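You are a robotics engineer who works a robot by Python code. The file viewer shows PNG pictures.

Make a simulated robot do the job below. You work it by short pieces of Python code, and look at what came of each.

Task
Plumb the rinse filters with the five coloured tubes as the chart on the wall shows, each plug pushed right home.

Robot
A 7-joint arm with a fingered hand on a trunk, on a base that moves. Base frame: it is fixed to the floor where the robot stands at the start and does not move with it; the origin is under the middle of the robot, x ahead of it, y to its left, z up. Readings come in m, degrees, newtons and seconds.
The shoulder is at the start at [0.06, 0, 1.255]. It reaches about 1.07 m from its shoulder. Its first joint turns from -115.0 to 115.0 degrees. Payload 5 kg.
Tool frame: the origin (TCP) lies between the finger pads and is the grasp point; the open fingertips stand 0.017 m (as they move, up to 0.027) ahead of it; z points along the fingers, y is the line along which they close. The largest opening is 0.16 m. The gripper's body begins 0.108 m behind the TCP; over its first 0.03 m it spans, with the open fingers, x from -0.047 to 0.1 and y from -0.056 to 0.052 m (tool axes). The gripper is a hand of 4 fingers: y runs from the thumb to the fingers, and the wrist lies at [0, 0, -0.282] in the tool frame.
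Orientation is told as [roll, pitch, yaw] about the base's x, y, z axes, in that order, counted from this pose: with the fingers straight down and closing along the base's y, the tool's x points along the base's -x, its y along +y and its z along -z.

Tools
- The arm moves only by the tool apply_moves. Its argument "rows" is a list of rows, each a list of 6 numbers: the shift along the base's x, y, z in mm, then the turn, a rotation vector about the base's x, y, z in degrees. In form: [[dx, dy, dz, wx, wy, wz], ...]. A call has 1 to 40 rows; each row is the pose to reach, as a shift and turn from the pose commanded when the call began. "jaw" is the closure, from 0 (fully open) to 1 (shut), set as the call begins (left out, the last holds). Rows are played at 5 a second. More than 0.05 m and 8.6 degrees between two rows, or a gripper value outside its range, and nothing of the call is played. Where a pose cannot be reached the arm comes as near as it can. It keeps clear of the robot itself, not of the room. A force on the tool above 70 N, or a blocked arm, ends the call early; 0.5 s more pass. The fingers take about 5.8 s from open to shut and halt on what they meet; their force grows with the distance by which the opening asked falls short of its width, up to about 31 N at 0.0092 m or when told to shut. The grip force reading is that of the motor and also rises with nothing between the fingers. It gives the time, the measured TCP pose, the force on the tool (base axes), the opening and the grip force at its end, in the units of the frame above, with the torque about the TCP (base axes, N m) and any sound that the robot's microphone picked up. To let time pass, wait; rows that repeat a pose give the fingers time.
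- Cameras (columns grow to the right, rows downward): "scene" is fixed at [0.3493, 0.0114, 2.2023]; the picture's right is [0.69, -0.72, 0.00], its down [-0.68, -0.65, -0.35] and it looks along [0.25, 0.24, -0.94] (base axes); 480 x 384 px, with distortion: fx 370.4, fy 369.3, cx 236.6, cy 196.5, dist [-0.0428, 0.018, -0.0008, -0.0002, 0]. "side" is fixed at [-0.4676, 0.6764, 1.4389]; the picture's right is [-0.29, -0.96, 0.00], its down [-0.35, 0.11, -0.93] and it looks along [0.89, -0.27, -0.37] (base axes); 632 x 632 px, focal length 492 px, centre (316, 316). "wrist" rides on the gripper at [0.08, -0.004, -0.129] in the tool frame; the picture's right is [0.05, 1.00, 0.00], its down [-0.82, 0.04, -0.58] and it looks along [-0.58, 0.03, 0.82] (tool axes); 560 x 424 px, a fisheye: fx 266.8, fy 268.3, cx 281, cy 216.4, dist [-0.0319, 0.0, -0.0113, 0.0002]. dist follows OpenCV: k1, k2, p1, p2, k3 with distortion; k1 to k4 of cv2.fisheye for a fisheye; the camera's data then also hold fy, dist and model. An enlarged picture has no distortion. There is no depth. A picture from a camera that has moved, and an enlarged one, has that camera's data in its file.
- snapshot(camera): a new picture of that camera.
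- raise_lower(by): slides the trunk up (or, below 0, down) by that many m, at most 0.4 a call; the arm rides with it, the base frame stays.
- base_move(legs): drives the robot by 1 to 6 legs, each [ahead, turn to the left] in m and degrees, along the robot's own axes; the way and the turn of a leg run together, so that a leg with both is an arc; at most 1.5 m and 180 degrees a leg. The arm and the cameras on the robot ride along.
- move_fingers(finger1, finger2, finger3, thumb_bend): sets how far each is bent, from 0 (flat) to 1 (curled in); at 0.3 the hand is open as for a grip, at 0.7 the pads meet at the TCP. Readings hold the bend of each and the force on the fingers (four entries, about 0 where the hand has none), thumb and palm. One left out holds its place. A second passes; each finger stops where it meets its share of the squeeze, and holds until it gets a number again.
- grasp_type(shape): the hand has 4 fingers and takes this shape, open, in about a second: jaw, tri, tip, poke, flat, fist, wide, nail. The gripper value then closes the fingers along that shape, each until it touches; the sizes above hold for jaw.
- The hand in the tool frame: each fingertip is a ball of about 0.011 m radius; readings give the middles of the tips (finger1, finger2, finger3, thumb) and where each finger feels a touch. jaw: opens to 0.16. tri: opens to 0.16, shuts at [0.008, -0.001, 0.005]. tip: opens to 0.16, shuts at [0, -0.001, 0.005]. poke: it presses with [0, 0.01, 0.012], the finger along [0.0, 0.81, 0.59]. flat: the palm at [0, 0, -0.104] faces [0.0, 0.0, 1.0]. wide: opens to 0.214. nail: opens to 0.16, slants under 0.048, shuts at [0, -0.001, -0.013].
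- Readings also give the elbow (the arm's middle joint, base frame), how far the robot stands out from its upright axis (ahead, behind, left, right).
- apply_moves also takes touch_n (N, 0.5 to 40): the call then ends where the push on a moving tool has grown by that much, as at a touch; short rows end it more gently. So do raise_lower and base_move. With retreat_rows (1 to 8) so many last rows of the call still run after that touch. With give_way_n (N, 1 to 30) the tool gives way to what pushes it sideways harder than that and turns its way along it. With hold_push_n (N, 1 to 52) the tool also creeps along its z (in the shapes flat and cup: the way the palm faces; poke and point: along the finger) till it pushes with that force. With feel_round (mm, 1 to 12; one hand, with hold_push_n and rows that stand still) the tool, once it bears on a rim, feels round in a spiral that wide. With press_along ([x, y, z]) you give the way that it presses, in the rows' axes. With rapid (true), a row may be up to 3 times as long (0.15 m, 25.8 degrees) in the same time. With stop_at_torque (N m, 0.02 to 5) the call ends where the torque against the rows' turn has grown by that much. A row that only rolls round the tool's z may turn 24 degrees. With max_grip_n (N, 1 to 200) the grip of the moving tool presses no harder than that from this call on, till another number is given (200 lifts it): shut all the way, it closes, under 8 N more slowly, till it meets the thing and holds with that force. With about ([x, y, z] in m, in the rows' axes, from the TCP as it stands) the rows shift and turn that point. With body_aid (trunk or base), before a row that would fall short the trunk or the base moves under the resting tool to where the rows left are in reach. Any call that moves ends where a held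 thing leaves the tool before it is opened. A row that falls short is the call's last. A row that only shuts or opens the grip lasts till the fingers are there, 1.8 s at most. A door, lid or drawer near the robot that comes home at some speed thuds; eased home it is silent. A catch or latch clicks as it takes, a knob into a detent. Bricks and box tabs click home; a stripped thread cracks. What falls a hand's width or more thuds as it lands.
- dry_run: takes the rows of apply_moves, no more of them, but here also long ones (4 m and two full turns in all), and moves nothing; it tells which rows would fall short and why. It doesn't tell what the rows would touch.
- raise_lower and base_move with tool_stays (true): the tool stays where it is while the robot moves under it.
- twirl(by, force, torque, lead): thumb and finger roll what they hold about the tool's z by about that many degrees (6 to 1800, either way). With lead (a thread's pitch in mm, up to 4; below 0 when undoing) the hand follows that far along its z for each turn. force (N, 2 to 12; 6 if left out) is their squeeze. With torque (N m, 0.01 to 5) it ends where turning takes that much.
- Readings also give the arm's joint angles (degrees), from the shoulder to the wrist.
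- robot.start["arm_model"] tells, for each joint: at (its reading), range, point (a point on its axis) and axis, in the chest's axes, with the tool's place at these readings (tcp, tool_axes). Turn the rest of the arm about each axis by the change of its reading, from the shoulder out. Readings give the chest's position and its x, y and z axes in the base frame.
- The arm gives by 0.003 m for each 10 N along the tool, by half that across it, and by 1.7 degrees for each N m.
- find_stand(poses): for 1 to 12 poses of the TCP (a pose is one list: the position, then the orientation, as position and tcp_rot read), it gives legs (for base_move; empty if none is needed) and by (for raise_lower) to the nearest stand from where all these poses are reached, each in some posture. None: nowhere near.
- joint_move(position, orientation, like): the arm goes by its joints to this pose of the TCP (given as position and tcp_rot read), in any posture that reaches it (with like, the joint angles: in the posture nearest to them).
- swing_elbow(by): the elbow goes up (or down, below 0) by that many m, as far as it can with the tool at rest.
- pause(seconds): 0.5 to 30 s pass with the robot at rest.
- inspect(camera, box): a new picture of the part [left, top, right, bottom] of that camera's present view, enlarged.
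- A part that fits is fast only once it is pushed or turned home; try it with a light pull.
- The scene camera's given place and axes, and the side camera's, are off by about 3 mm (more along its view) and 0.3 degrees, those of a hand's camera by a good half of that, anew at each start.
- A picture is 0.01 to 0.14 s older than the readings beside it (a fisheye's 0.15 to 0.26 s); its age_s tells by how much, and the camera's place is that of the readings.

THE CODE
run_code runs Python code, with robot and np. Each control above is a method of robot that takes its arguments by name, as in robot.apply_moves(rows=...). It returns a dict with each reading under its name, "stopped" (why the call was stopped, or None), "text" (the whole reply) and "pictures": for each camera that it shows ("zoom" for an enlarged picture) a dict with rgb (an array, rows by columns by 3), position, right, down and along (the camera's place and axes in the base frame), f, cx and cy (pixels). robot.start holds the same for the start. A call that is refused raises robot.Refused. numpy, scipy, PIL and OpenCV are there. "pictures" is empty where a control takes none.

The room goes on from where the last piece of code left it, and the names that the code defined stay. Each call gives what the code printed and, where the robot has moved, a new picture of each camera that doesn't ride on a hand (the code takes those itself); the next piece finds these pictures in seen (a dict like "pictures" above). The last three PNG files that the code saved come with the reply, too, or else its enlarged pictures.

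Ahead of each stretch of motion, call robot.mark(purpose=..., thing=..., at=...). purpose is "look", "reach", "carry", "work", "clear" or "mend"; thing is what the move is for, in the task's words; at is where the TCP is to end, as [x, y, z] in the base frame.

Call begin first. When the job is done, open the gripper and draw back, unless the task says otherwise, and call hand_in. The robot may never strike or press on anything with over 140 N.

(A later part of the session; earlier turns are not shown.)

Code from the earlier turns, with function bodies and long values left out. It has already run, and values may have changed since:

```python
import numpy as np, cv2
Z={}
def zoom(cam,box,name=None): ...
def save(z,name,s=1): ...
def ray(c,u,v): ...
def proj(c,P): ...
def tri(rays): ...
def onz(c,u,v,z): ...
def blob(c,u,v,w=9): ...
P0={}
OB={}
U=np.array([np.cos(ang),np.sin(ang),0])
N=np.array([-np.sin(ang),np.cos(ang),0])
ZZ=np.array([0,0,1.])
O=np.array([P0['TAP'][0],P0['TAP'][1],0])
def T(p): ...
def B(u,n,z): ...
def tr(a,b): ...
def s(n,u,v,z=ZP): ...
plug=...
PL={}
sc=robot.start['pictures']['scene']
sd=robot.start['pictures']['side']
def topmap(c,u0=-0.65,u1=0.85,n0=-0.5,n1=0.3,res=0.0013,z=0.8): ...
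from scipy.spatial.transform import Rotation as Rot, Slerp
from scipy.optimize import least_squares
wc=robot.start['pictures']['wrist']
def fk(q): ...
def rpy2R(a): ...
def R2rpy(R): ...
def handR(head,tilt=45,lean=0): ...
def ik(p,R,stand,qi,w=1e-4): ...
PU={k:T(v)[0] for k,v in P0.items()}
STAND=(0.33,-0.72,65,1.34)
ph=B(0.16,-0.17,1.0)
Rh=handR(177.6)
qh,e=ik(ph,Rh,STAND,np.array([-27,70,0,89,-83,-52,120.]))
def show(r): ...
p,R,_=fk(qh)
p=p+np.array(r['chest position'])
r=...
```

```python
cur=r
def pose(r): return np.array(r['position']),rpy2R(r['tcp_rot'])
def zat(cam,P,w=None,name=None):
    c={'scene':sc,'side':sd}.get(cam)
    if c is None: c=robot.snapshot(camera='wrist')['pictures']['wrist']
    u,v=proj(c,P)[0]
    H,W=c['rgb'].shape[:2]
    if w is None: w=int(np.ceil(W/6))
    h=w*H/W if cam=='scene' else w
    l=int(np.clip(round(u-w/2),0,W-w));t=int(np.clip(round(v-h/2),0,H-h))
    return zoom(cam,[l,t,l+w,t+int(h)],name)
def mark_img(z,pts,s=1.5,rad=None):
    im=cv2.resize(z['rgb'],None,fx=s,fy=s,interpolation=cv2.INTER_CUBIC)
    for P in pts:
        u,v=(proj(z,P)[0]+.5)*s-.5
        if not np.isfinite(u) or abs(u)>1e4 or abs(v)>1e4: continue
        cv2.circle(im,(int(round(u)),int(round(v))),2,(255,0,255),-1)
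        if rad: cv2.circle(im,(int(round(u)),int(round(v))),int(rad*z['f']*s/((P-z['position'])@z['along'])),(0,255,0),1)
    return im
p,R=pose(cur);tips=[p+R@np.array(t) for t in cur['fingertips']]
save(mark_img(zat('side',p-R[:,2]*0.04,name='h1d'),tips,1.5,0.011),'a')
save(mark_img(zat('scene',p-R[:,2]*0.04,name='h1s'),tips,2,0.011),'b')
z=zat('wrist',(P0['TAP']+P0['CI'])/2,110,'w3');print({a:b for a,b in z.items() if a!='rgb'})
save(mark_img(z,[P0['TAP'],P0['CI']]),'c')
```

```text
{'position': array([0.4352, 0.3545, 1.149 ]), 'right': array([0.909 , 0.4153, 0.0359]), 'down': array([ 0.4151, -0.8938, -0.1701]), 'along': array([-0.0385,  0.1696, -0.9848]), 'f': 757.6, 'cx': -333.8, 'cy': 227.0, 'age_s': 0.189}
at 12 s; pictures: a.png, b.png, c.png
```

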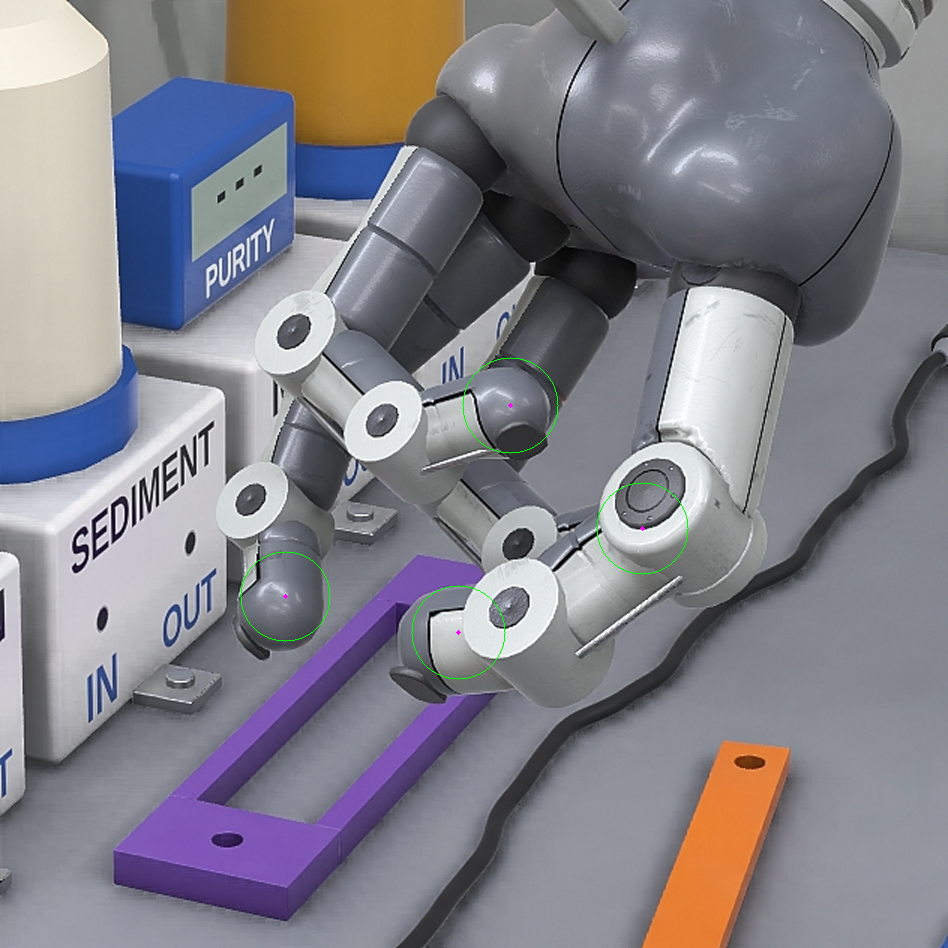

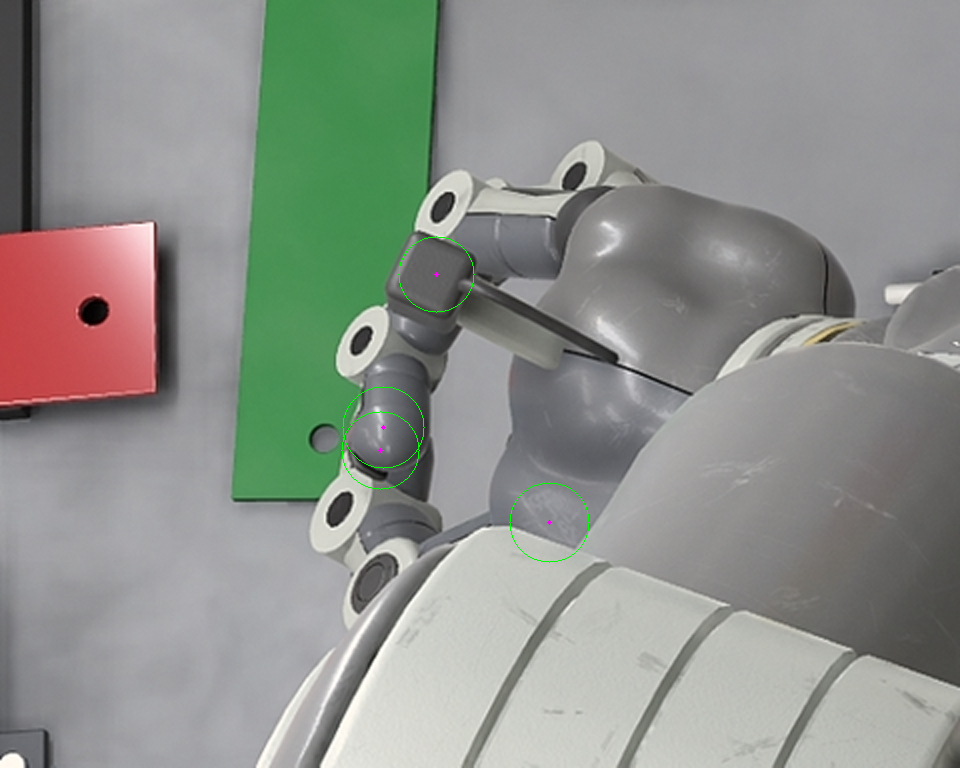

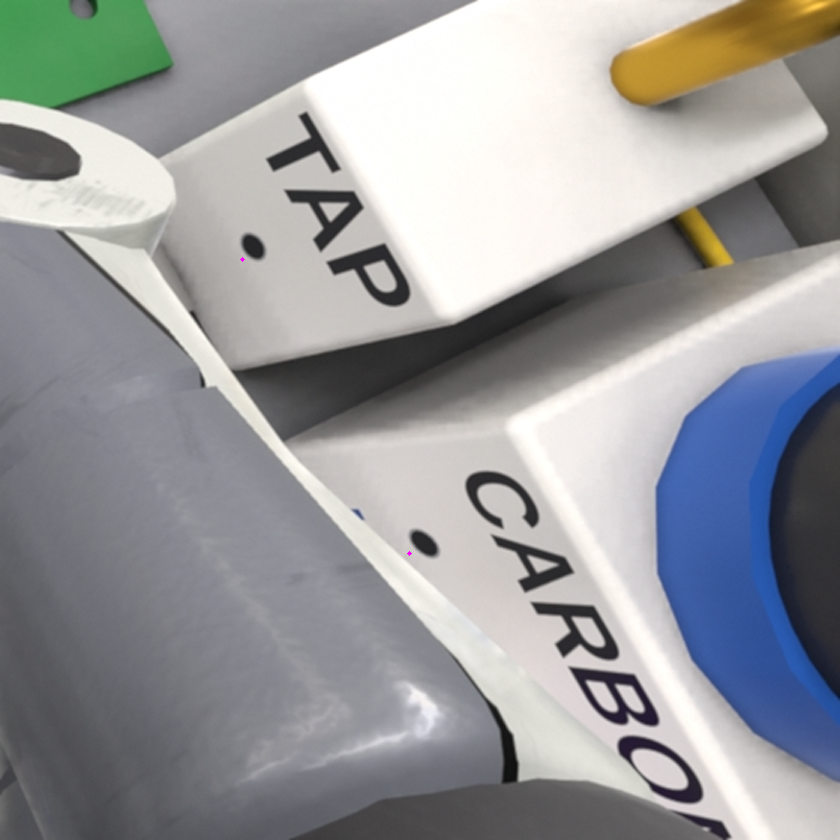

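```python
VIEW={'v0':pose(robot.start),'v1':pose(cur)}
OBS=[]  # (cam, view, landmark, unit dir in camera axes)
def camR(c): return np.stack([c['right'],c['down'],c['along']],1)
def addobs(cam,view,lm,c,u,v):
    o,d=ray(c,u,v);OBS.append((cam,view,lm,camR(c).T@d))
for k,(a,b) in OB.items():
    OBS.append(('scene',None,k,camR(sc).T@a[1]));OBS.append(('side',None,k,camR(sd).T@b[1]))
for k,(u,v) in {'GUN':(228,530),'RO':(403,439)}.items(): addobs('wrist','v0',k,Z['w1'],*blob(Z['w1'],u/1.7,v/1.7)[:2])
for k,(u,v) in {'TAP':(253,246),'CI':(424,543)}.items(): addobs('wrist','v1',k,Z['w3'],*blob(Z['w3'],u/1.5,v/1.5,16)[:2])
for k,(u,v) in {'hP':(292,331),'hD':(382,420)}.items(): addobs('side','v1',k,Z['h1d'],*blob(Z['h1d'],u/1.5,v/1.5,17)[:2])
for k,(u,v) in {'hP':(443,207),'hD':(361,340)}.items(): addobs('scene','v1',k,Z['h1s'],*blob(Z['h1s'],u/2,v/2,10)[:2])
w=robot.snapshot(camera='wrist')['pictures']['wrist']
for k,(u,v) in {'hP':(786,349),'hD':(562,314)}.items(): addobs('wrist','v1',k,w,u/2-.25,v/2-.25)
# hole landmarks
def addblob(cam,view,lm,P,wd,w=None):
    z=zat(cam,P,w);u,v=proj(z,P)[0]
    g=cv2.GaussianBlur(z['rgb'].astype(float).max(2),(0,0),2)
    u0,v0=int(u),int(v);k=wd
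    i=np.unravel_index(np.argmin(g[v0-k:v0+k,u0-k:u0+k]),(2*k,2*k))
    b=blob(z,u0-k+i[1],v0-k+i[0],wd);addobs(cam,view,lm,z,*b[:2]);return np.array(b),np.array([u,v])
for v,c in (('v0',wc),('v1',w)):
    p,R=VIEW[v];print(R.T@(c['position']-p),Rot.from_matrix(R.T@camR(c)).as_rotvec(degrees=True))
print(cur['position'],cur['tcp_rot'])
z=zoom('wrist',[230,110,420,240],'w4');save(z,'a',1.5)
```

```text
[ 0.0799 -0.0047 -0.1269] [-28.0839 -26.9043  84.0429]
[ 0.0803 -0.0038 -0.1272] [-28.0719 -26.9077  83.9616]
[0.4261, 0.3872, 1.0024] [0.1, 45.2, -67.6]
at 12 s; pictures: a.png
```

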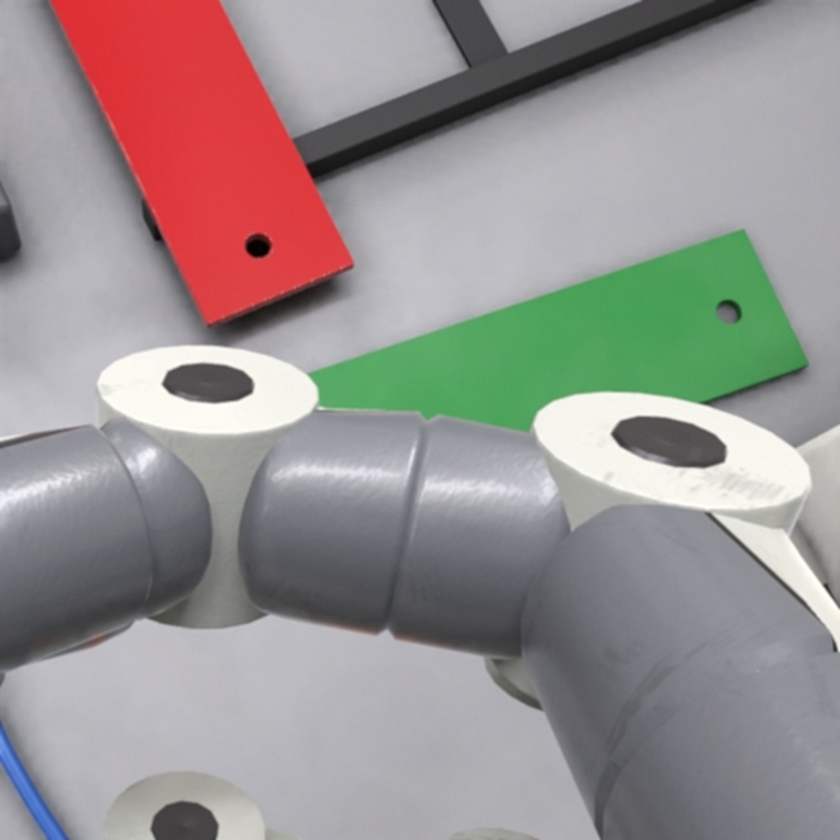

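```python
save(zat('scene',B(-0.13,-0.06,0.8),100,'s9'),'a',2)
save(zat('side',B(-0.13,-0.075,0.81),110,'d6'),'b',1.5)
```

```text
at 12 s; pictures: a.png, b.png
```

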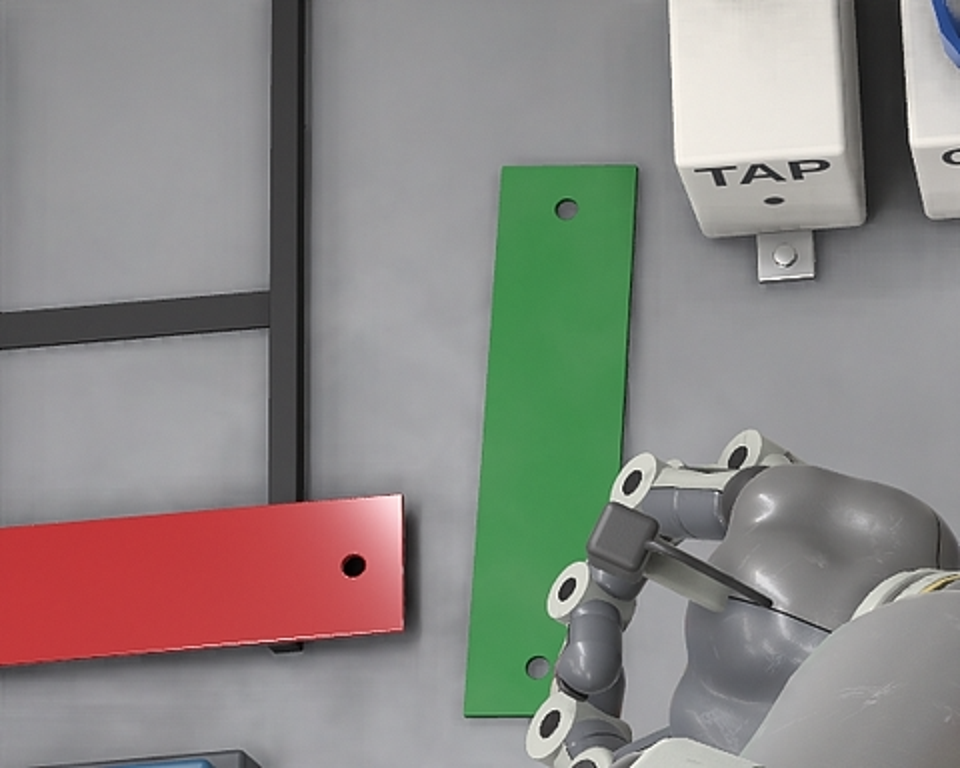

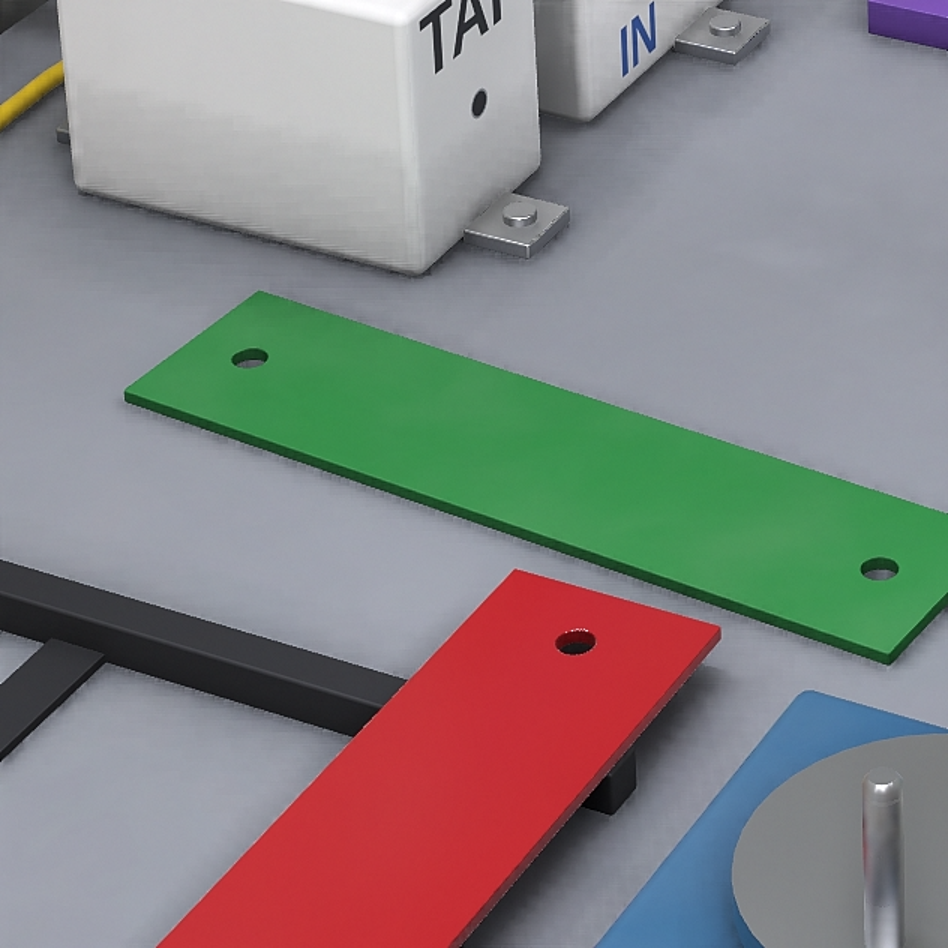

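```python
def px(u,v,s): return (u+.5)/s-.5,(v+.5)/s-.5
for lm,a,b,c in [('gh1',(567,209),(250,358),(728.5,311)),('rh',(353.5,565),(575,641.5),(258,245.5)),('gc1',(501,166),(125,391),(744,230)),('gc2',(636,165),(258,291),(807,365))]:
    addobs('scene',None,lm,Z['s9'],*px(*a,2));addobs('side',None,lm,Z['d6'],*px(*b,1.5));addobs('wrist','v1',lm,Z['w4'],*px(*c,1.5))
addobs('scene',None,'gh2',Z['s9'],*px(537.5,667,2));addobs('side',None,'gh2',Z['d6'],*px(880,569,1.5))
for lm,a,b in [('oh1',('s8',88,568),('d3',395,423.5)),('oh2',('s8',653.5,426),('d3',540,38)),('ph1',('s8',325.5,155),('d1',824.5,568)),('ph2',('s8',804,114),('d2',531.5,703.5))]:
    addobs('scene',None,lm,Z[a[0]],*px(*a[1:],2));addobs('side',None,lm,Z[b[0]],*px(*b[1:],1.5))
for lm,c in [('gh1',(670,807)),('gh2',(665,673)),('rh',(776,652)),('oh1',(477.5,750)),('TAP',(608.5,857.5))]:
    addobs('wrist','v0',lm,Z['w2'],*px(*c,1.7))
OBS=[o for o in OBS if not(o[0]=='wrist' and o[2] in('hP','hD'))]
addobs('wrist','v1','hD',Z['w4'],*px(208,381,1.5));addobs('wrist','v1','hP',Z['w4'],*px(670,439.5,1.5))
WCAM={'v0':(np.array(wc['position']),camR(wc)),'v1':(np.array(w['position']),camR(w))}
CT=np.array([0.080,-0.004,-0.128]);CR=Rot.from_rotvec([-28.08,-26.905,84.0],degrees=True).as_matrix()
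def orth(R):
    u,_,v=np.linalg.svd(R);return u@v
def hand_from_cam(pc,Rc):
    R=orth(Rc)@CR.T;return pc-R@CT,R
def rv(x): return Rot.from_rotvec(x).as_matrix()
CAL={}
def BA(verbose=True):
    lms=sorted({o[2] for o in OBS});views=sorted(WCAM)
    H={v:hand_from_cam(*WCAM[v]) for v in views}
    fix={'scene':(sc['position'],orth(camR(sc))),'side':(sd['position'],orth(camR(sd)))}
    L0={}
    for l in lms:
        rs=[]
        for c,v,ll,d in OBS:
            if ll!=l: continue
            o,Rc=fix[c] if c!='wrist' else WCAM[v];dd=Rc@d
            if l[0]=='h': o=H[v][1].T@(o-H[v][0]);dd=H[v][1].T@dd
            rs.append((o,dd))
        L0[l]=tri(rs)[0]
    nv=len(views)
    def unpack(x):
        cams={'scene':(fix['scene'][0]+x[0:3],rv(x[3:6])@fix['scene'][1]),'side':(fix['side'][0]+x[6:9],rv(x[9:12])@fix['side'][1])}
        m=(CT+x[12:15],rv(x[15:18])@CR)
        Hs={v:(H[v][0]+x[18+6*i:21+6*i],rv(x[21+6*i:24+6*i])@H[v][1]) for i,v in enumerate(views)}
        L={l:L0[l]+x[18+6*nv+3*i:21+6*nv+3*i] for i,l in enumerate(lms)}
        return cams,m,Hs,L
    def res(x,raw=False):
        cams,m,Hs,L=unpack(x);out=[];rw=[]
        for c,v,l,d in OBS:
            o,Rc=cams[c] if c!='wrist' else (Hs[v][0]+Hs[v][1]@m[0],Hs[v][1]@m[1])
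            P=L[l] if l[0]!='h' else Hs[v][0]+Hs[v][1]@L[l]
            e=np.cross(P-o,Rc@d);sg=0.0002 if l in P0 else 0.0004
            if c=='wrist': sg=max(sg,0.0008*np.linalg.norm(P-o))
            out.append(e/sg);rw.append(np.linalg.norm(e))
        if raw: return rw
        sig=np.r_[[0.003]*3,[0.005]*3,[0.003]*3,[0.005]*3,[0.0015]*3,[0.003]*3,np.tile([0.0007]*3+[0.0015]*3,nv)]
        out.append(x[:18+6*nv]/sig)
        zs=np.array([L[k][2] for k in P0]);out.append((zs-zs.mean())/0.0001)
        out.append(np.array([L['gh1'][2]-L['gh2'][2],L['oh1'][2]-L['oh2'][2],L['ph1'][2]-L['ph2'][2]])/0.0001)
        return np.concatenate(out)
    r=least_squares(res,np.zeros(18+6*nv+3*len(lms)),x_scale=0.001,loss='soft_l1',f_scale=2.5)
    cams,m,Hs,L=unpack(r.x);CAL.update(cams=cams,m=m,L=L,x=r.x,Hs=Hs)
    if verbose:
        print((r.x[:18+6*nv].reshape(-1,6)*[1e3,1e3,1e3,57.3,57.3,57.3]).round(2))
        print([(o[0],o[1],o[2],round(e*1e3,1)) for o,e in zip(OBS,res(r.x,True)) if e>0.0005])
        for l in lms: print(l,T(L[l]) if l[0]!='h' else L[l])
BA()
```

```text
[[ 0.51  0.83 -0.01  0.13 -0.03  0.23]
 [ 2.27 -0.18  1.27 -0.11  0.06  0.01]
 [-0.86 -1.27  0.33 -0.06  0.09  0.1 ]
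 [ 0.06 -0.1   0.25  0.03  0.02 -0.05]
 [-0.2   0.06 -0.32  0.02 -0.01  0.03]]
[('scene', None, 'gc1', np.float64(0.6)), ('wrist', 'v0', 'gh2', np.float64(0.5))]
CI [ 0.0893 -0.0002  0.8392]
CO [ 0.1554 -0.0001  0.8392]
GUN [0.6985 0.0013 0.8392]
MI [0.3898 0.0005 0.8392]
MO [0.456  0.0007 0.8392]
RI [0.5401 0.0009 0.8392]
RO [0.6063 0.0011 0.8392]
SI [0.2395 0.0001 0.8392]
SO [0.3057 0.0003 0.8392]
TAP [-0.0028 -0.0004  0.8392]
gc1 [-0.122   0.0403  0.8026]
gc2 [-0.0649  0.0359  0.8023]
gh1 [-0.095   0.0183  0.8028]
gh2 [-0.1109 -0.1815  0.8028]
hD [ 0.0414 -0.0037 -0.0365]
hP [ 0.0424  0.0366 -0.0469]
oh1 [ 0.0576 -0.2426  0.8068]
oh2 [ 0.2897 -0.2041  0.8068]
ph1 [ 0.1667 -0.0783  0.8109]
ph2 [ 0.3672 -0.0775  0.8109]
rh [-0.1828 -0.1355  0.815 ]
at 12 s; pictures: none, as the robot has not moved
```

```python
def fixc(z,cam):
    z=dict(z)
    if cam=='wrist':
        p,R=hand_from_cam(np.array(z['position']),camR(z));o=p+R@CAL['m'][0];Rc=R@CAL['m'][1];z['H']=(p,R)
    else: o,Rc=CAL['cams'][cam]
    z.update(position=o,right=Rc[:,0],down=Rc[:,1],along=Rc[:,2]);return z
def setframe():
    global U,N,O,PORT,PU
    PORT={k:CAL['L'][k] for k in P0}
    d=PORT['GUN']-PORT['TAP'];d[2]=0;U=d/np.linalg.norm(d);N=np.cross(ZZ,U);O=PORT['TAP']*[1,1,0]
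    PU={k:T(v)[0] for k,v in PORT.items()}
setframe();print(PU)
ZT=0.7995;ZP=ZT+0.007
for k,v in plug.items():
    c=fixc(Z[v[0]],'scene')
    pts=np.array([T(onz(c,*px(*p,2),ZP)) for p in v[1:]]);d=pts[0]-pts[3]
    PL[k]=((pts[1]+pts[2])/2,np.degrees(np.arctan2(d[1],d[0])));print(k,PL[k])
def drive(s,legs):
    out=[];u,n,h=s
    for L,a in legs:
        for i in range(50):
            hh=np.radians(h+a/100);u+=L/50*np.cos(hh);n+=L/50*np.sin(hh);h+=a/50;out.append((u,n,h))
    return np.array(out)
def base_now(r):
    x,y,h=r['robot x, y, heading'];t=T([x,y,0]);return np.array([t[0],t[1],h-np.degrees(np.arctan2(U[1],U[0]))])
s0=base_now(cur);print(s0)
f=lambda x:(drive(s0,[(x[0],x[1]),(x[0],x[2])])[-1]-STAND[:3])*[1,1,0.01]
x=least_squares(f,[0.23,-60,84]).x;legs=[[x[0],x[1]],[x[0],x[2]]];print(legs)
tr_=drive(s0,legs)
_,_,pts=fk(np.array(cur['joint angles']))
for nm,pt in [('tcp',cur['position']),('wrist',pts[5]),('plat',[0.3,-0.1])]:
    h=np.radians(tr_[:,2]);uu=tr_[:,0]+pt[0]*np.cos(h)-pt[1]*np.sin(h);nn=tr_[:,1]+pt[0]*np.sin(h)+pt[1]*np.cos(h)
    print(nm,uu.min(),uu.max(),nn.min(),nn.max())
```

```text
{'TAP': np.float64(0.0), 'CI': np.float64(0.09216431849320758), 'CO': np.float64(0.15827232047716114), 'SI': np.float64(0.24237824865802224), 'SO': np.float64(0.308516260716319), 'MI': np.float64(0.39266664757963604), 'MO': np.float64(0.4588023615252023), 'RI': np.float64(0.5429886953612031), 'RO': np.float64(0.6091186480417933), 'GUN': np.float64(0.7013067487114624)}
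blueL (array([-0.1006, -0.2856,  0.8065]), np.float64(179.1006539251991))
greenL (array([-0.0216, -0.3447,  0.8065]), np.float64(178.97020212282376))
redL (array([ 0.1275, -0.3417,  0.8065]), np.float64(-173.78980599502736))
blueR (array([ 0.4759, -0.2912,  0.8065]), np.float64(-0.819017857009083))
greenR (array([ 0.5558, -0.3132,  0.8065]), np.float64(-3.3215080827147516))
redR (array([ 0.7015, -0.3462,  0.8065]), np.float64(-1.930196462962642))
blackR (array([ 0.682 , -0.1592,  0.8065]), np.float64(-1.2702945578330955))
blackL (array([ 0.1053, -0.1503,  0.8065]), np.float64(177.70420593313378))
yelL (array([-0.3902,  0.1767,  0.8065]), np.float64(179.1662502749641))
[-0.1135 -0.7939 41.0581]
[[np.float64(0.2495935572560656), np.float64(-74.8468424267628)], [np.float64(0.2495935572560656), np.float64(98.78876783964004)]]
tcp -0.0277758565921567 0.6890331056919597 -0.6943025252641224 -0.16861431430996443
wrist 0.1483677897478914 0.7044936384305461 -0.889846335315517 -0.1789420004317288
plat 0.18530620292913108 0.5859791323874621 -1.0290829491162872 -0.4903694907576042
at 12 s; pictures: none, as the robot has not moved
```

```python
TH=36
f=lambda x:(drive(s0,[(0,x[1]),(x[0],x[2])])[-1,:2]-[0.34,-0.72])
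x=least_squares(f,[0.5,-70,75]).x
f=lambda x:(drive(s0,[(0,x[1]),(x[0],x[2])])[-1]-[0.34,-0.72,52])*[1,1,0.01]
x=least_squares(f,[0.5,-70,75]).x
legs=[[0,float(x[1])],[float(x[0]),float(x[2])]];print(legs)
tr_=drive(s0,legs);ok=True
for nm,pt in [('tcp',cur['position']),('wrist',pts[5]),('plat',[0.3,-0.1])]:
    h=np.radians(tr_[:,2]);uu=tr_[:,0]+pt[0]*np.cos(h)-pt[1]*np.sin(h);nn=tr_[:,1]+pt[0]*np.sin(h)+pt[1]*np.cos(h)
    print(nm,uu.min(),uu.max(),nn.min(),nn.max());ok&=uu.max()<0.63
stand=(0.34,-0.72,52,1.34)
for k in ['TAP','CO','SO','MO','RO','GUN']:
    q,e=ik(B(PU[k],-0.02,0.845),handR(90,TH),stand,np.array([-20,70,0,90,(0.39-PU[k])*200,-30,100.]));print(k,q.round(0),round(e,4))
if ok:
    robot.mark(purpose='reach',thing='black tube plug',at=B(*PL['blackL'][0]).tolist())
    r=robot.move_fingers(finger2=0.66,thumb_bend=0.5);show(r)
    cur=robot.base_move(legs=legs);show(cur);print(base_now(cur));print(cur['text'])
    save(robot.snapshot(camera='wrist')['pictures']['wrist'],'b',2)
```

```text
[[0, -74.55740434717653], [0.5050004801395896, 85.49932975945154]]
tcp -0.03164003570398491 0.5021862471468123 -0.7061487795280472 -0.1458444946420983
wrist 0.14451305464146566 0.5935808845163268 -0.901887583391836 -0.19919256938109134
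plat 0.08150081623373655 0.6034995179583529 -1.0428230738478077 -0.5451629214505611
TAP [-75.  76.   1.  74.  96. -25.  38.] 0.0
CO [-62.  70.   0.  92.  48. -24.  76.] 0.0
SO [-46.  68.   0. 100.  19. -28.  93.] 0.0
MO [-29.  68.   0. 100.  -7. -28. 102.] 0.0
RO [-13.  70.   0.  91. -40. -24. 118.] 0.0
GUN [ -4.  74.   0.  81. -67. -23. 140.] 0.0
t 12.7 stopped None pos [-0.0476 -0.2207  1.0022] rot [0.1, 45.2, -67.6] F [0.7665 0.7952 0.    ] q [-23.7, 49.9, 1.1, 111.1, -92.3, -54.5, 131.0]
   bend [1.0, 0.66, 1.0, 0.44] ff [0.0, 0.1, 0.1, 0.0, 0.1, 0.1] w 0.0455 tips [[0.0297, -0.0248, -0.0524], [-0.0001, 0.0184, 0.0059], [-0.0302, -0.0252, -0.0527], [-0.0003, -0.0405, -0.0021]]
t 20.4 stopped None pos [ 0.2857 -0.1383  1.0024] rot [-0.1, 45.1, -55.3] F [ 0.8709 -0.7011 -0.2   ] q [-23.8, 49.9, 1.1, 111.1, -92.4, -54.5, 131.1]
   bend [1.0, 0.66, 1.0, 0.44] ff [0.1, 0.1, 0.1, 0.0, 0.0, 0.0] w 0.0456 tips [[0.0297, -0.0248, -0.0524], [-0.0001, 0.0184, 0.0059], [-0.0302, -0.0252, -0.0527], [0.0001, -0.0411, -0.0025]]
[ 0.3419 -0.7102 53.1581]
clock: 20.4
position: [0.7322, 0.2317, 1.0024]
tcp_rot: [-0.1, 45.1, -55.3]
wrist_force: [0.2, -1.1, -0.2]
torque: [0.0, 0.0, -0.01]
width: 0.0456
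gripper_force: 0.0
shape: fingers
bend: [1.0, 0.66, 1.0, 0.44]
finger forces: [0.1, 0.1, 0.1, 0.0, 0.0, 0.0]
fingertips: [[0.0297, -0.0248, -0.0524], [-0.0001, 0.0184, 0.0059], [-0.0302, -0.0252, -0.0527], [0.0001, -0.0411, -0.0025]]
joint angles: [-23.8, 49.9, 1.1, 111.1, -92.4, -54.5, 131.1]
elbow: [0.7154, -0.0333, 1.5619]
trunk travel left (down, up): [-0.95, 0.04]
robot x, y, heading: [0.4005, -0.2376, 12.3]
stands out: [0.562, 0.302, 0.415, 0.345]
chest position: [0.3972, -0.2374, 1.3408]
chest axes: [[0.977, 0.2133, 0.0001], [-0.2133, 0.977, 0.0], [-0.0001, 0.0, 1.0]]
cut short: leg 2
at 20 s; pictures: scene, side, b.png
```

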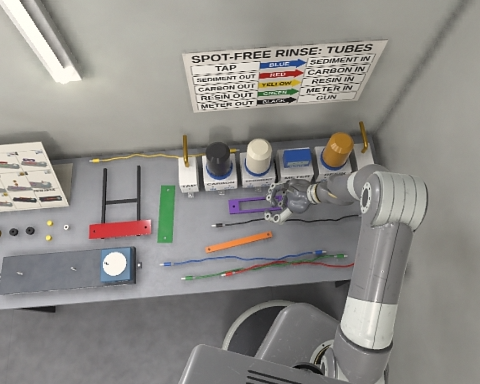

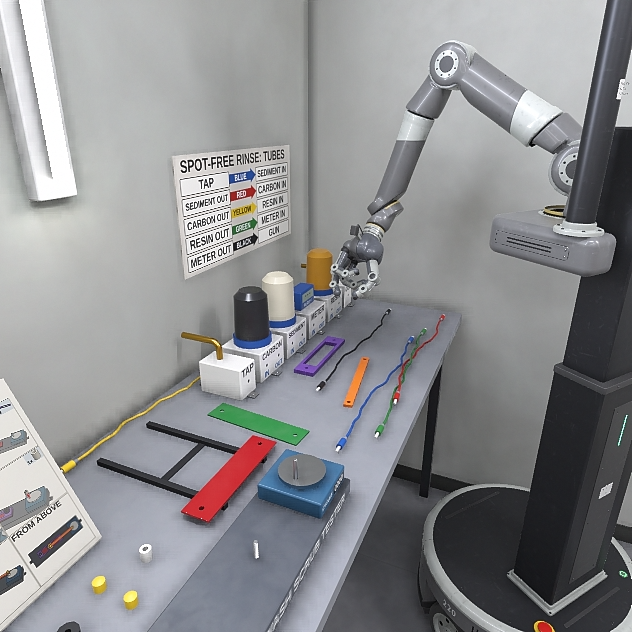

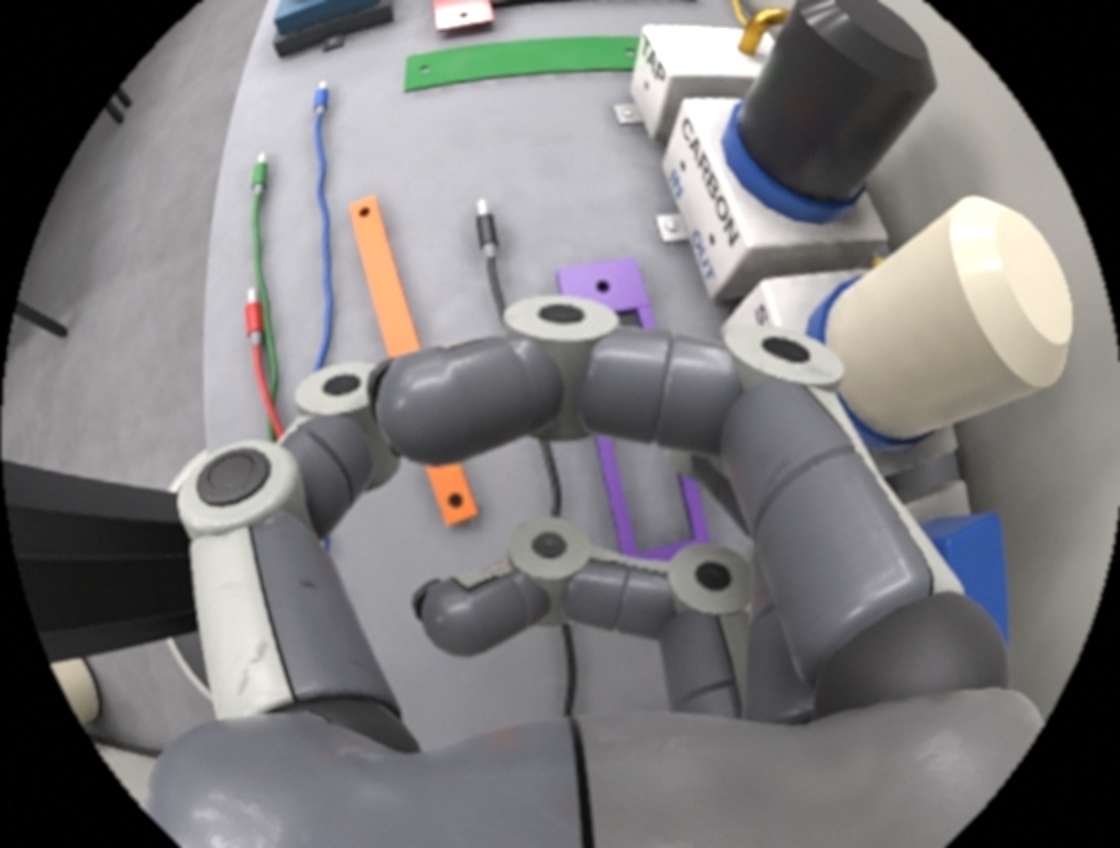

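```python
def wsnap():
    return robot.snapshot(camera='wrist')['pictures']['wrist']
def zc(cam,P,w=None,name=None):
    c=fixc({'scene':sc,'side':sd}[cam],cam) if cam!='wrist' else fixc(wsnap(),'wrist')
    u,v=proj(c,P)[0];H,W=c['rgb'].shape[:2]
    if w is None: w=int(np.ceil(W/6))
    h=w*H/W if cam=='scene' else w
    l=int(np.clip(round(u-w/2),0,W-w));t=int(np.clip(round(v-h/2),0,H-h))
    z=fixc(zoom(cam,[l,t,l+w,t+int(h)]),cam)
    if name: Z[name]=z
    return z
def find_dot(z,P,rad,search=0.004):
    u,v=proj(z,P)[0];sca=z['f']/((P-z['position'])@z['along'])
    g=cv2.GaussianBlur(z['rgb'].astype(float).max(2),(0,0),max(1,rad*sca/2.5))
    k=int(search*sca)+2;u0,v0=int(u),int(v)
    i=np.unravel_index(np.argmin(g[v0-k:v0+k,u0-k:u0+k]),(2*k,2*k))
    zz={'rgb':z['rgb'].max(2)[...,None]}
    return blob(zz,u0-k+i[1],v0-k+i[0],int(rad*sca*2.0)+3)
def crop(z,uv,r=40,s=3,uv2=None):
    u,v=int(uv[0]),int(uv[1]);im=np.pad(z['rgb'],((r,r),(r,r),(0,0)))[v:v+2*r,u:u+2*r]
    im=cv2.resize(im,None,fx=s,fy=s,interpolation=cv2.INTER_CUBIC)
    for q,col in ((uv,(255,0,255)),(uv2,(0,255,0))):
        if q is not None: cv2.circle(im,(int((q[0]-u+r+.5)*s),int((q[1]-v+r+.5)*s)),2,col,-1)
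    return im
def sheet(ims,n=4):
    while len(ims)%n: ims=ims+[ims[0]*0]
    return np.vstack([np.hstack(ims[i:i+n]) for i in range(0,len(ims),n)])
def calib_view(name,lms,hubs):
    w=wsnap();WCAM[name]=(np.array(w['position']),camR(w));p,R=hand_from_cam(*WCAM[name]);ims=[]
    for l in lms:
        P=CAL['L'][l];z=zc('wrist',P,60);b=find_dot(z,P,0.004 if l in P0 else 0.005);addobs('wrist',name,l,z,*b[:2]);ims.append(crop(z,b,uv2=proj(z,P)[0]))
    for cam,l in hubs:
        P=p+R@CAL['L'][l];z=zc(cam,P);b=find_dot(z,P,0.004);addobs(cam,name,l,z,*b[:2]);ims.append(crop(z,b,uv2=proj(z,P)[0]))
    return sheet(ims)
save(calib_view('v2',['TAP','CI','CO','oh1','oh2','ph1'],[('side','hP'),('side','hD'),('scene','hP'),('scene','hD')]),'a')
w=fixc(wsnap(),'wrist');p,R=w['H'];pr,Rr=pose(cur)
print('cam-derived minus reading',(p-pr)*1e3,Rot.from_matrix(R@Rr.T).as_rotvec(degrees=True))
for nm,uv,xx in [('tPIP',(233,477),0.016),('tDIP',(343,385),0.0125),('f3DIP',(548,545),-0.0186),('f3PIP',(713,577),-0.0176)]:
    o,d=ray(w,*px(*uv,2));o=R.T@(o-p);d=R.T@d;print(nm,o+d*(xx-o[0])/d[0])
tips=[p+R@np.array(t) for t in cur['fingertips']]
save(mark_img(zc('side',p-R[:,2]*0.03,70),tips,1.5,0.011),'b')
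save(mark_img(zc('scene',p-R[:,2]*0.03,60),tips,2,0.011),'c')
```

```text
cam-derived minus reading [-1.0074 -0.9197 -0.551 ] [ 0.0299 -0.1535 -0.122 ]
tPIP [ 0.016  -0.0686 -0.0582]
tDIP [ 0.0125 -0.0587 -0.016 ]
f3DIP [-0.0186 -0.0042 -0.0373]
f3PIP [-0.0176  0.0359 -0.048 ]
at 20 s; pictures: a.png, b.png, c.png
```

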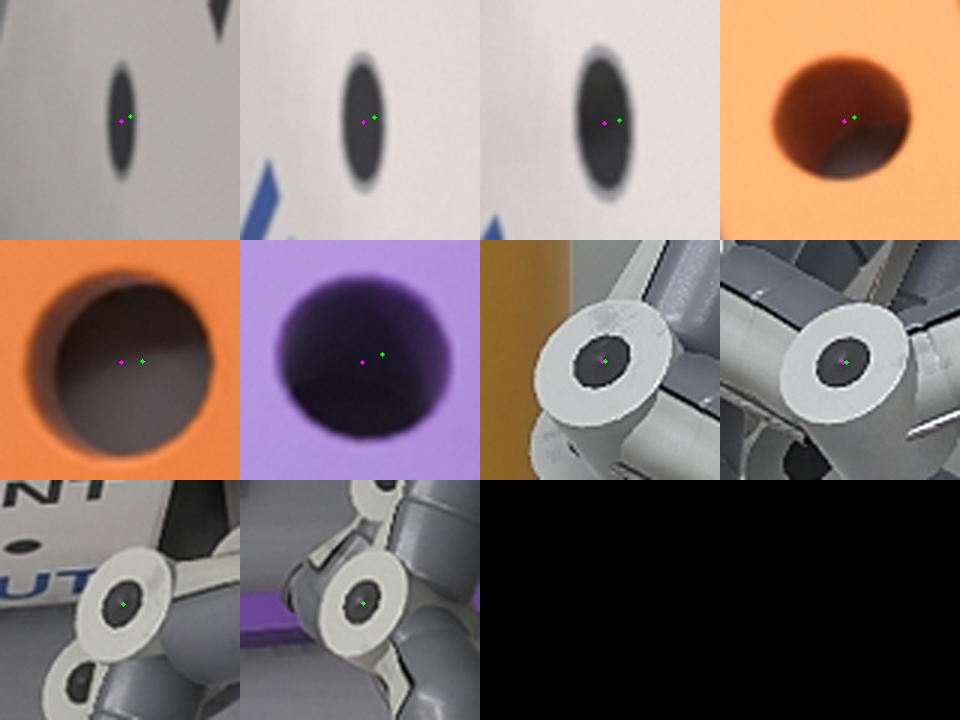

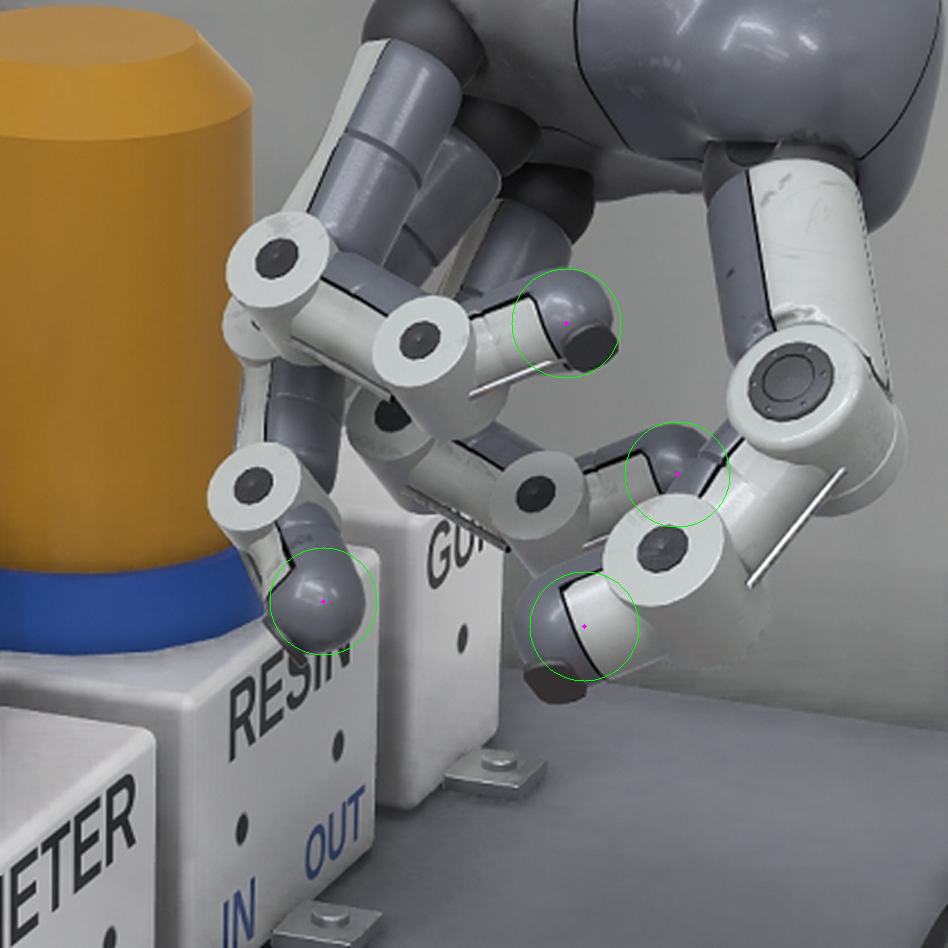

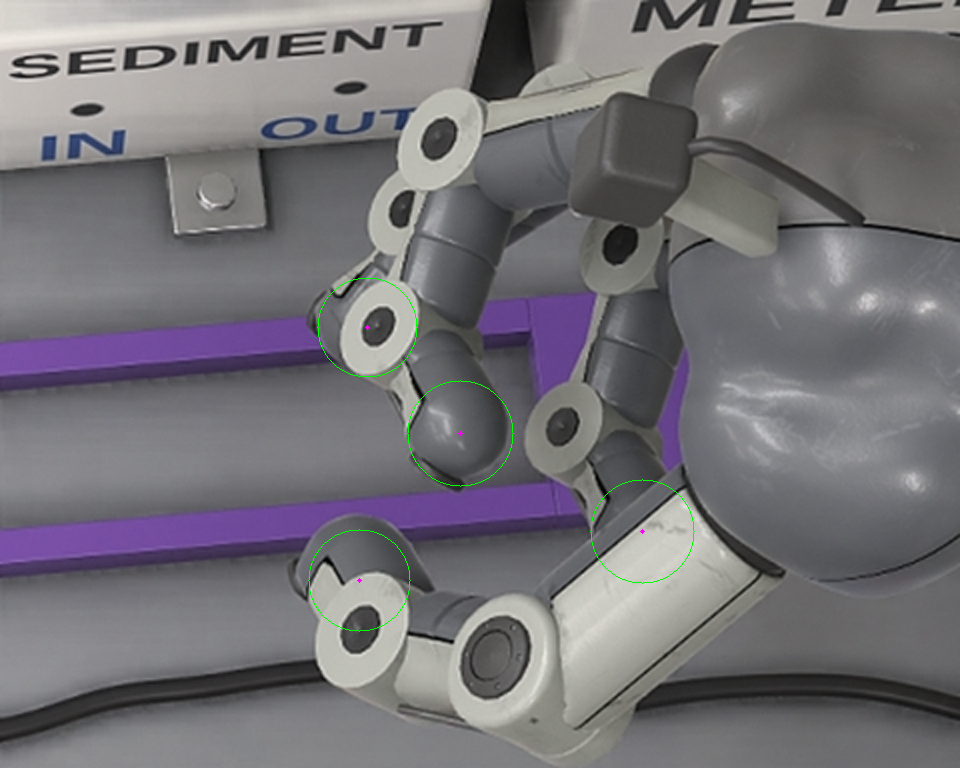

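```python
BA(False);setframe();print((CAL['x'][:36].reshape(-1,6)*[1e3,1e3,1e3,57.3,57.3,57.3]).round(2),PORT['TAP'],CAL['L']['gh1'])
def hand():
    w=wsnap();return hand_from_cam(np.array(w['position']),camR(w))
from scipy.ndimage import gaussian_filter1d
def mkrows(wps,start=None,step=0.035,dang=7.0,smooth=0.9):
    p0,Rs=start if start is not None else hand()
    ps=np.array([p0]+[w[0] for w in wps]);Rr=Rot.from_matrix([Rs]+[w[1] for w in wps])
    seg=np.maximum(np.linalg.norm(np.diff(ps,axis=0),axis=1)/step,np.degrees((Rr[1:]*Rr[:-1].inv()).magnitude())/dang)
    seg=seg*np.array([w[2] if len(w)>2 else 1 for w in wps])+1e-4
    s=np.r_[0,np.cumsum(seg)];S=s[-1]
    ts=np.linspace(0,S,400)
    X=np.c_[np.stack([np.interp(ts,s,ps[:,i]) for i in range(3)],1),Slerp(s,Rr)(ts).as_quat()]
    for i in range(1,400):
        if X[i,3:]@X[i-1,3:]<0: X[i,3:]*=-1
    if len(wps)>1 and smooth:
        Xp=np.r_[2*X[0]-X[:0:-1],X,2*X[-1]-X[-2::-1]]
        X=gaussian_filter1d(Xp,min(smooth/S*400,60),axis=0)[399:799]
    n=int(np.ceil(S+(1.5 if S>1 else 0.5)))
    v=np.minimum(1,np.minimum(np.arange(1,n+1),np.arange(n,0,-1))/2.5);c=np.cumsum(v)/v.sum()*S
    Y=np.stack([np.interp(c,ts,X[:,i]) for i in range(7)],1)
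    rows=np.c_[(Y[:,:3]-p0)*1e3,(Rot.from_quat(Y[:,3:])*Rot.from_matrix(Rs).inv()).as_rotvec(degrees=True)]
    return rows.round(3).tolist()
def go(wps,step=0.035,dang=7.0,smooth=0.9,check=True,**kw):
    global cur
    rows=mkrows(wps,None,step,dang,smooth)
    if check:
        d=robot.dry_run(rows=rows);print('dry:',len(rows),d['text'][:300])
        if check=='only': return rows
    cur=robot.apply_moves(rows=rows,**kw);show(cur)
    ex=[l for l in cur['text'].split('\n') if l.split(':')[0] not in robot.start and l.split(':')[0]!='mean force']
    if ex: print('  ',ex)
    return cur
PIN=np.array([0,-0.022,0.0])
def grasp_pose(k,h,lean=0,back=0.003,pin=None):
    c,hd=PL[k];R=handR(hd,TH,lean);a=np.radians(hd)
    P=B(c[0]-back*np.cos(a),c[1]-back*np.sin(a),ZT+0.012+h)
    return P-R@(PIN if pin is None else pin),R
r=robot.move_fingers(finger2=0.74,thumb_bend=0.46);show(r)
pg,Rg=grasp_pose('blackL',0.025)
rows=go([(pg+0.07*ZZ+0.02*U,Rg),(pg,Rg,1.5)],check='only');print(np.array(rows))
```

```text
[[ 1.14  0.88 -0.01  0.12  0.02  0.21]
 [ 2.42  0.14  1.32 -0.11  0.06 -0.02]
 [-0.83 -1.39  0.31 -0.08  0.12  0.1 ]
 [ 0.04 -0.13  0.25  0.02  0.01 -0.05]
 [-0.27 -0.11 -0.29 -0.01  0.02  0.03]
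 [ 0.04  0.19 -0.04  0.04 -0.03 -0.01]] [0.6062 0.5229 0.8393] [0.549  0.5975 0.803 ]
t 21.3 stopped None pos [ 0.2858 -0.1375  1.0023] rot [-0.1, 45.1, -55.3] F [0.6601 0.3071 0.1   ] q [-23.7, 49.9, 1.1, 111.1, -92.4, -54.5, 131.0]
   bend [1.0, 0.74, 1.0, 0.42] ff [0.1, 0.1, 0.1, 0.1, 0.0, 0.0] w 0.0493 tips [[0.0297, -0.0248, -0.0524], [0.0006, 0.0016, 0.0005], [-0.0302, -0.0252, -0.0527], [-0.0004, -0.0481, -0.0014]]
dry: 10 every row is in reach
fingertips at the last pose, as now bent (base frame): [[0.593, 0.331, 0.897], [0.605, 0.356, 0.836], [0.628, 0.298, 0.862], [0.572, 0.319, 0.838]]
[[  -8.465    8.379   -7.242   -0.524   -0.445    0.92 ]
 [ -25.395   25.137  -21.726   -1.573   -1.334    2.762]
 [ -46.557   46.083  -39.831   -2.884   -2.445    5.063]
 [ -67.664   66.973  -57.95    -4.19    -3.553    7.356]
 [ -88.014   87.086  -76.266   -5.436   -4.61     9.543]
 [-104.668  103.406  -95.539   -6.385   -5.414   11.209]
 [-114.793  113.024 -116.504   -6.81    -5.775   11.956]
 [-120.694  118.307 -138.563   -6.897   -5.848   12.108]
 [-124.635  121.733 -156.413   -6.903   -5.854   12.119]
 [-126.57   123.409 -165.347   -6.904   -5.854   12.12 ]]
at 21 s; pictures: scene, side
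```

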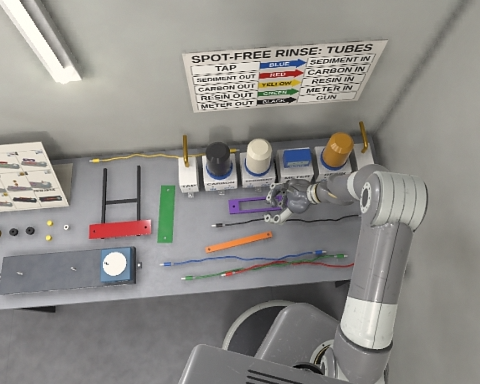

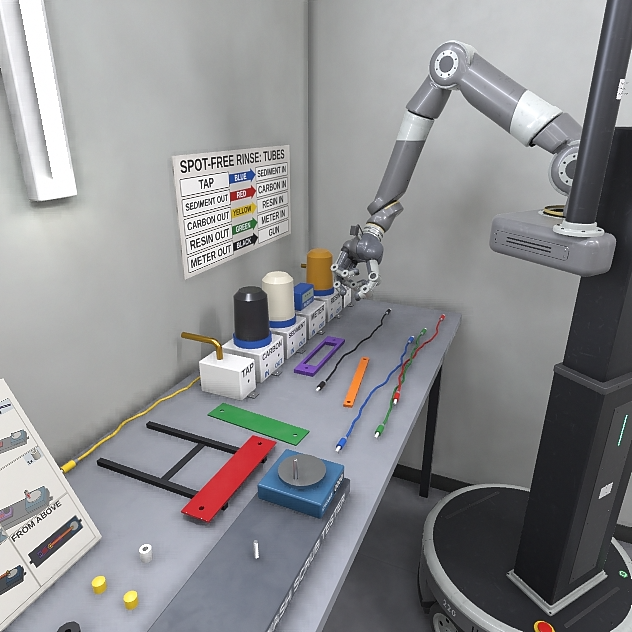

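```python
go([(pg+0.07*ZZ+0.02*U,Rg),(pg,Rg,1.5)],check=False)
def look(P=None,ws=50,wc_=40,ww=130,tipmarks=True,extra=[]):
    p,R=hand()
    if P is None: P=p+R@PIN
    tips=[p+R@np.array(t) for t in cur['fingertips']][1::2] if tipmarks else []
    a=mark_img(zc('side',P,ws,'ld'),tips+extra,1);b=mark_img(zc('scene',P,wc_,'ls'),tips+extra,632/384);c=mark_img(zc('wrist',P,ww,'lw'),tips+extra,632/560)
    save(a,'a');save(b,'b');save(c,'c')
    return p,R
p,R=look();print(T(p)-T(pg),Rot.from_matrix(R@Rg.T).as_rotvec(degrees=True))
```

```text
t 23.9 stopped None pos [ 0.108  -0.1288  0.8368] rot [-0.2, 35.9, -43.1] F [ 0.6398  0.025  -0.4   ] q [-45.3, 71.4, 3.2, 90.5, -95.8, -39.0, 132.6]
   bend [1.0, 0.74, 1.0, 0.42] ff [0.1, 0.1, 0.0, 0.0, 0.0, 0.0] w 0.0493 tips [[0.0297, -0.0248, -0.0524], [0.0006, 0.0016, 0.0005], [-0.0302, -0.0252, -0.0527], [-0.0004, -0.0488, -0.0013]]
   ["joints allow a turn about the tool's z of: [40.0, -340.0]"]
[-0.001  -0.0019  0.    ] [-0.0593  0.05    0.0945]
at 24 s; pictures: scene, side, a.png, b.png, c.png
```

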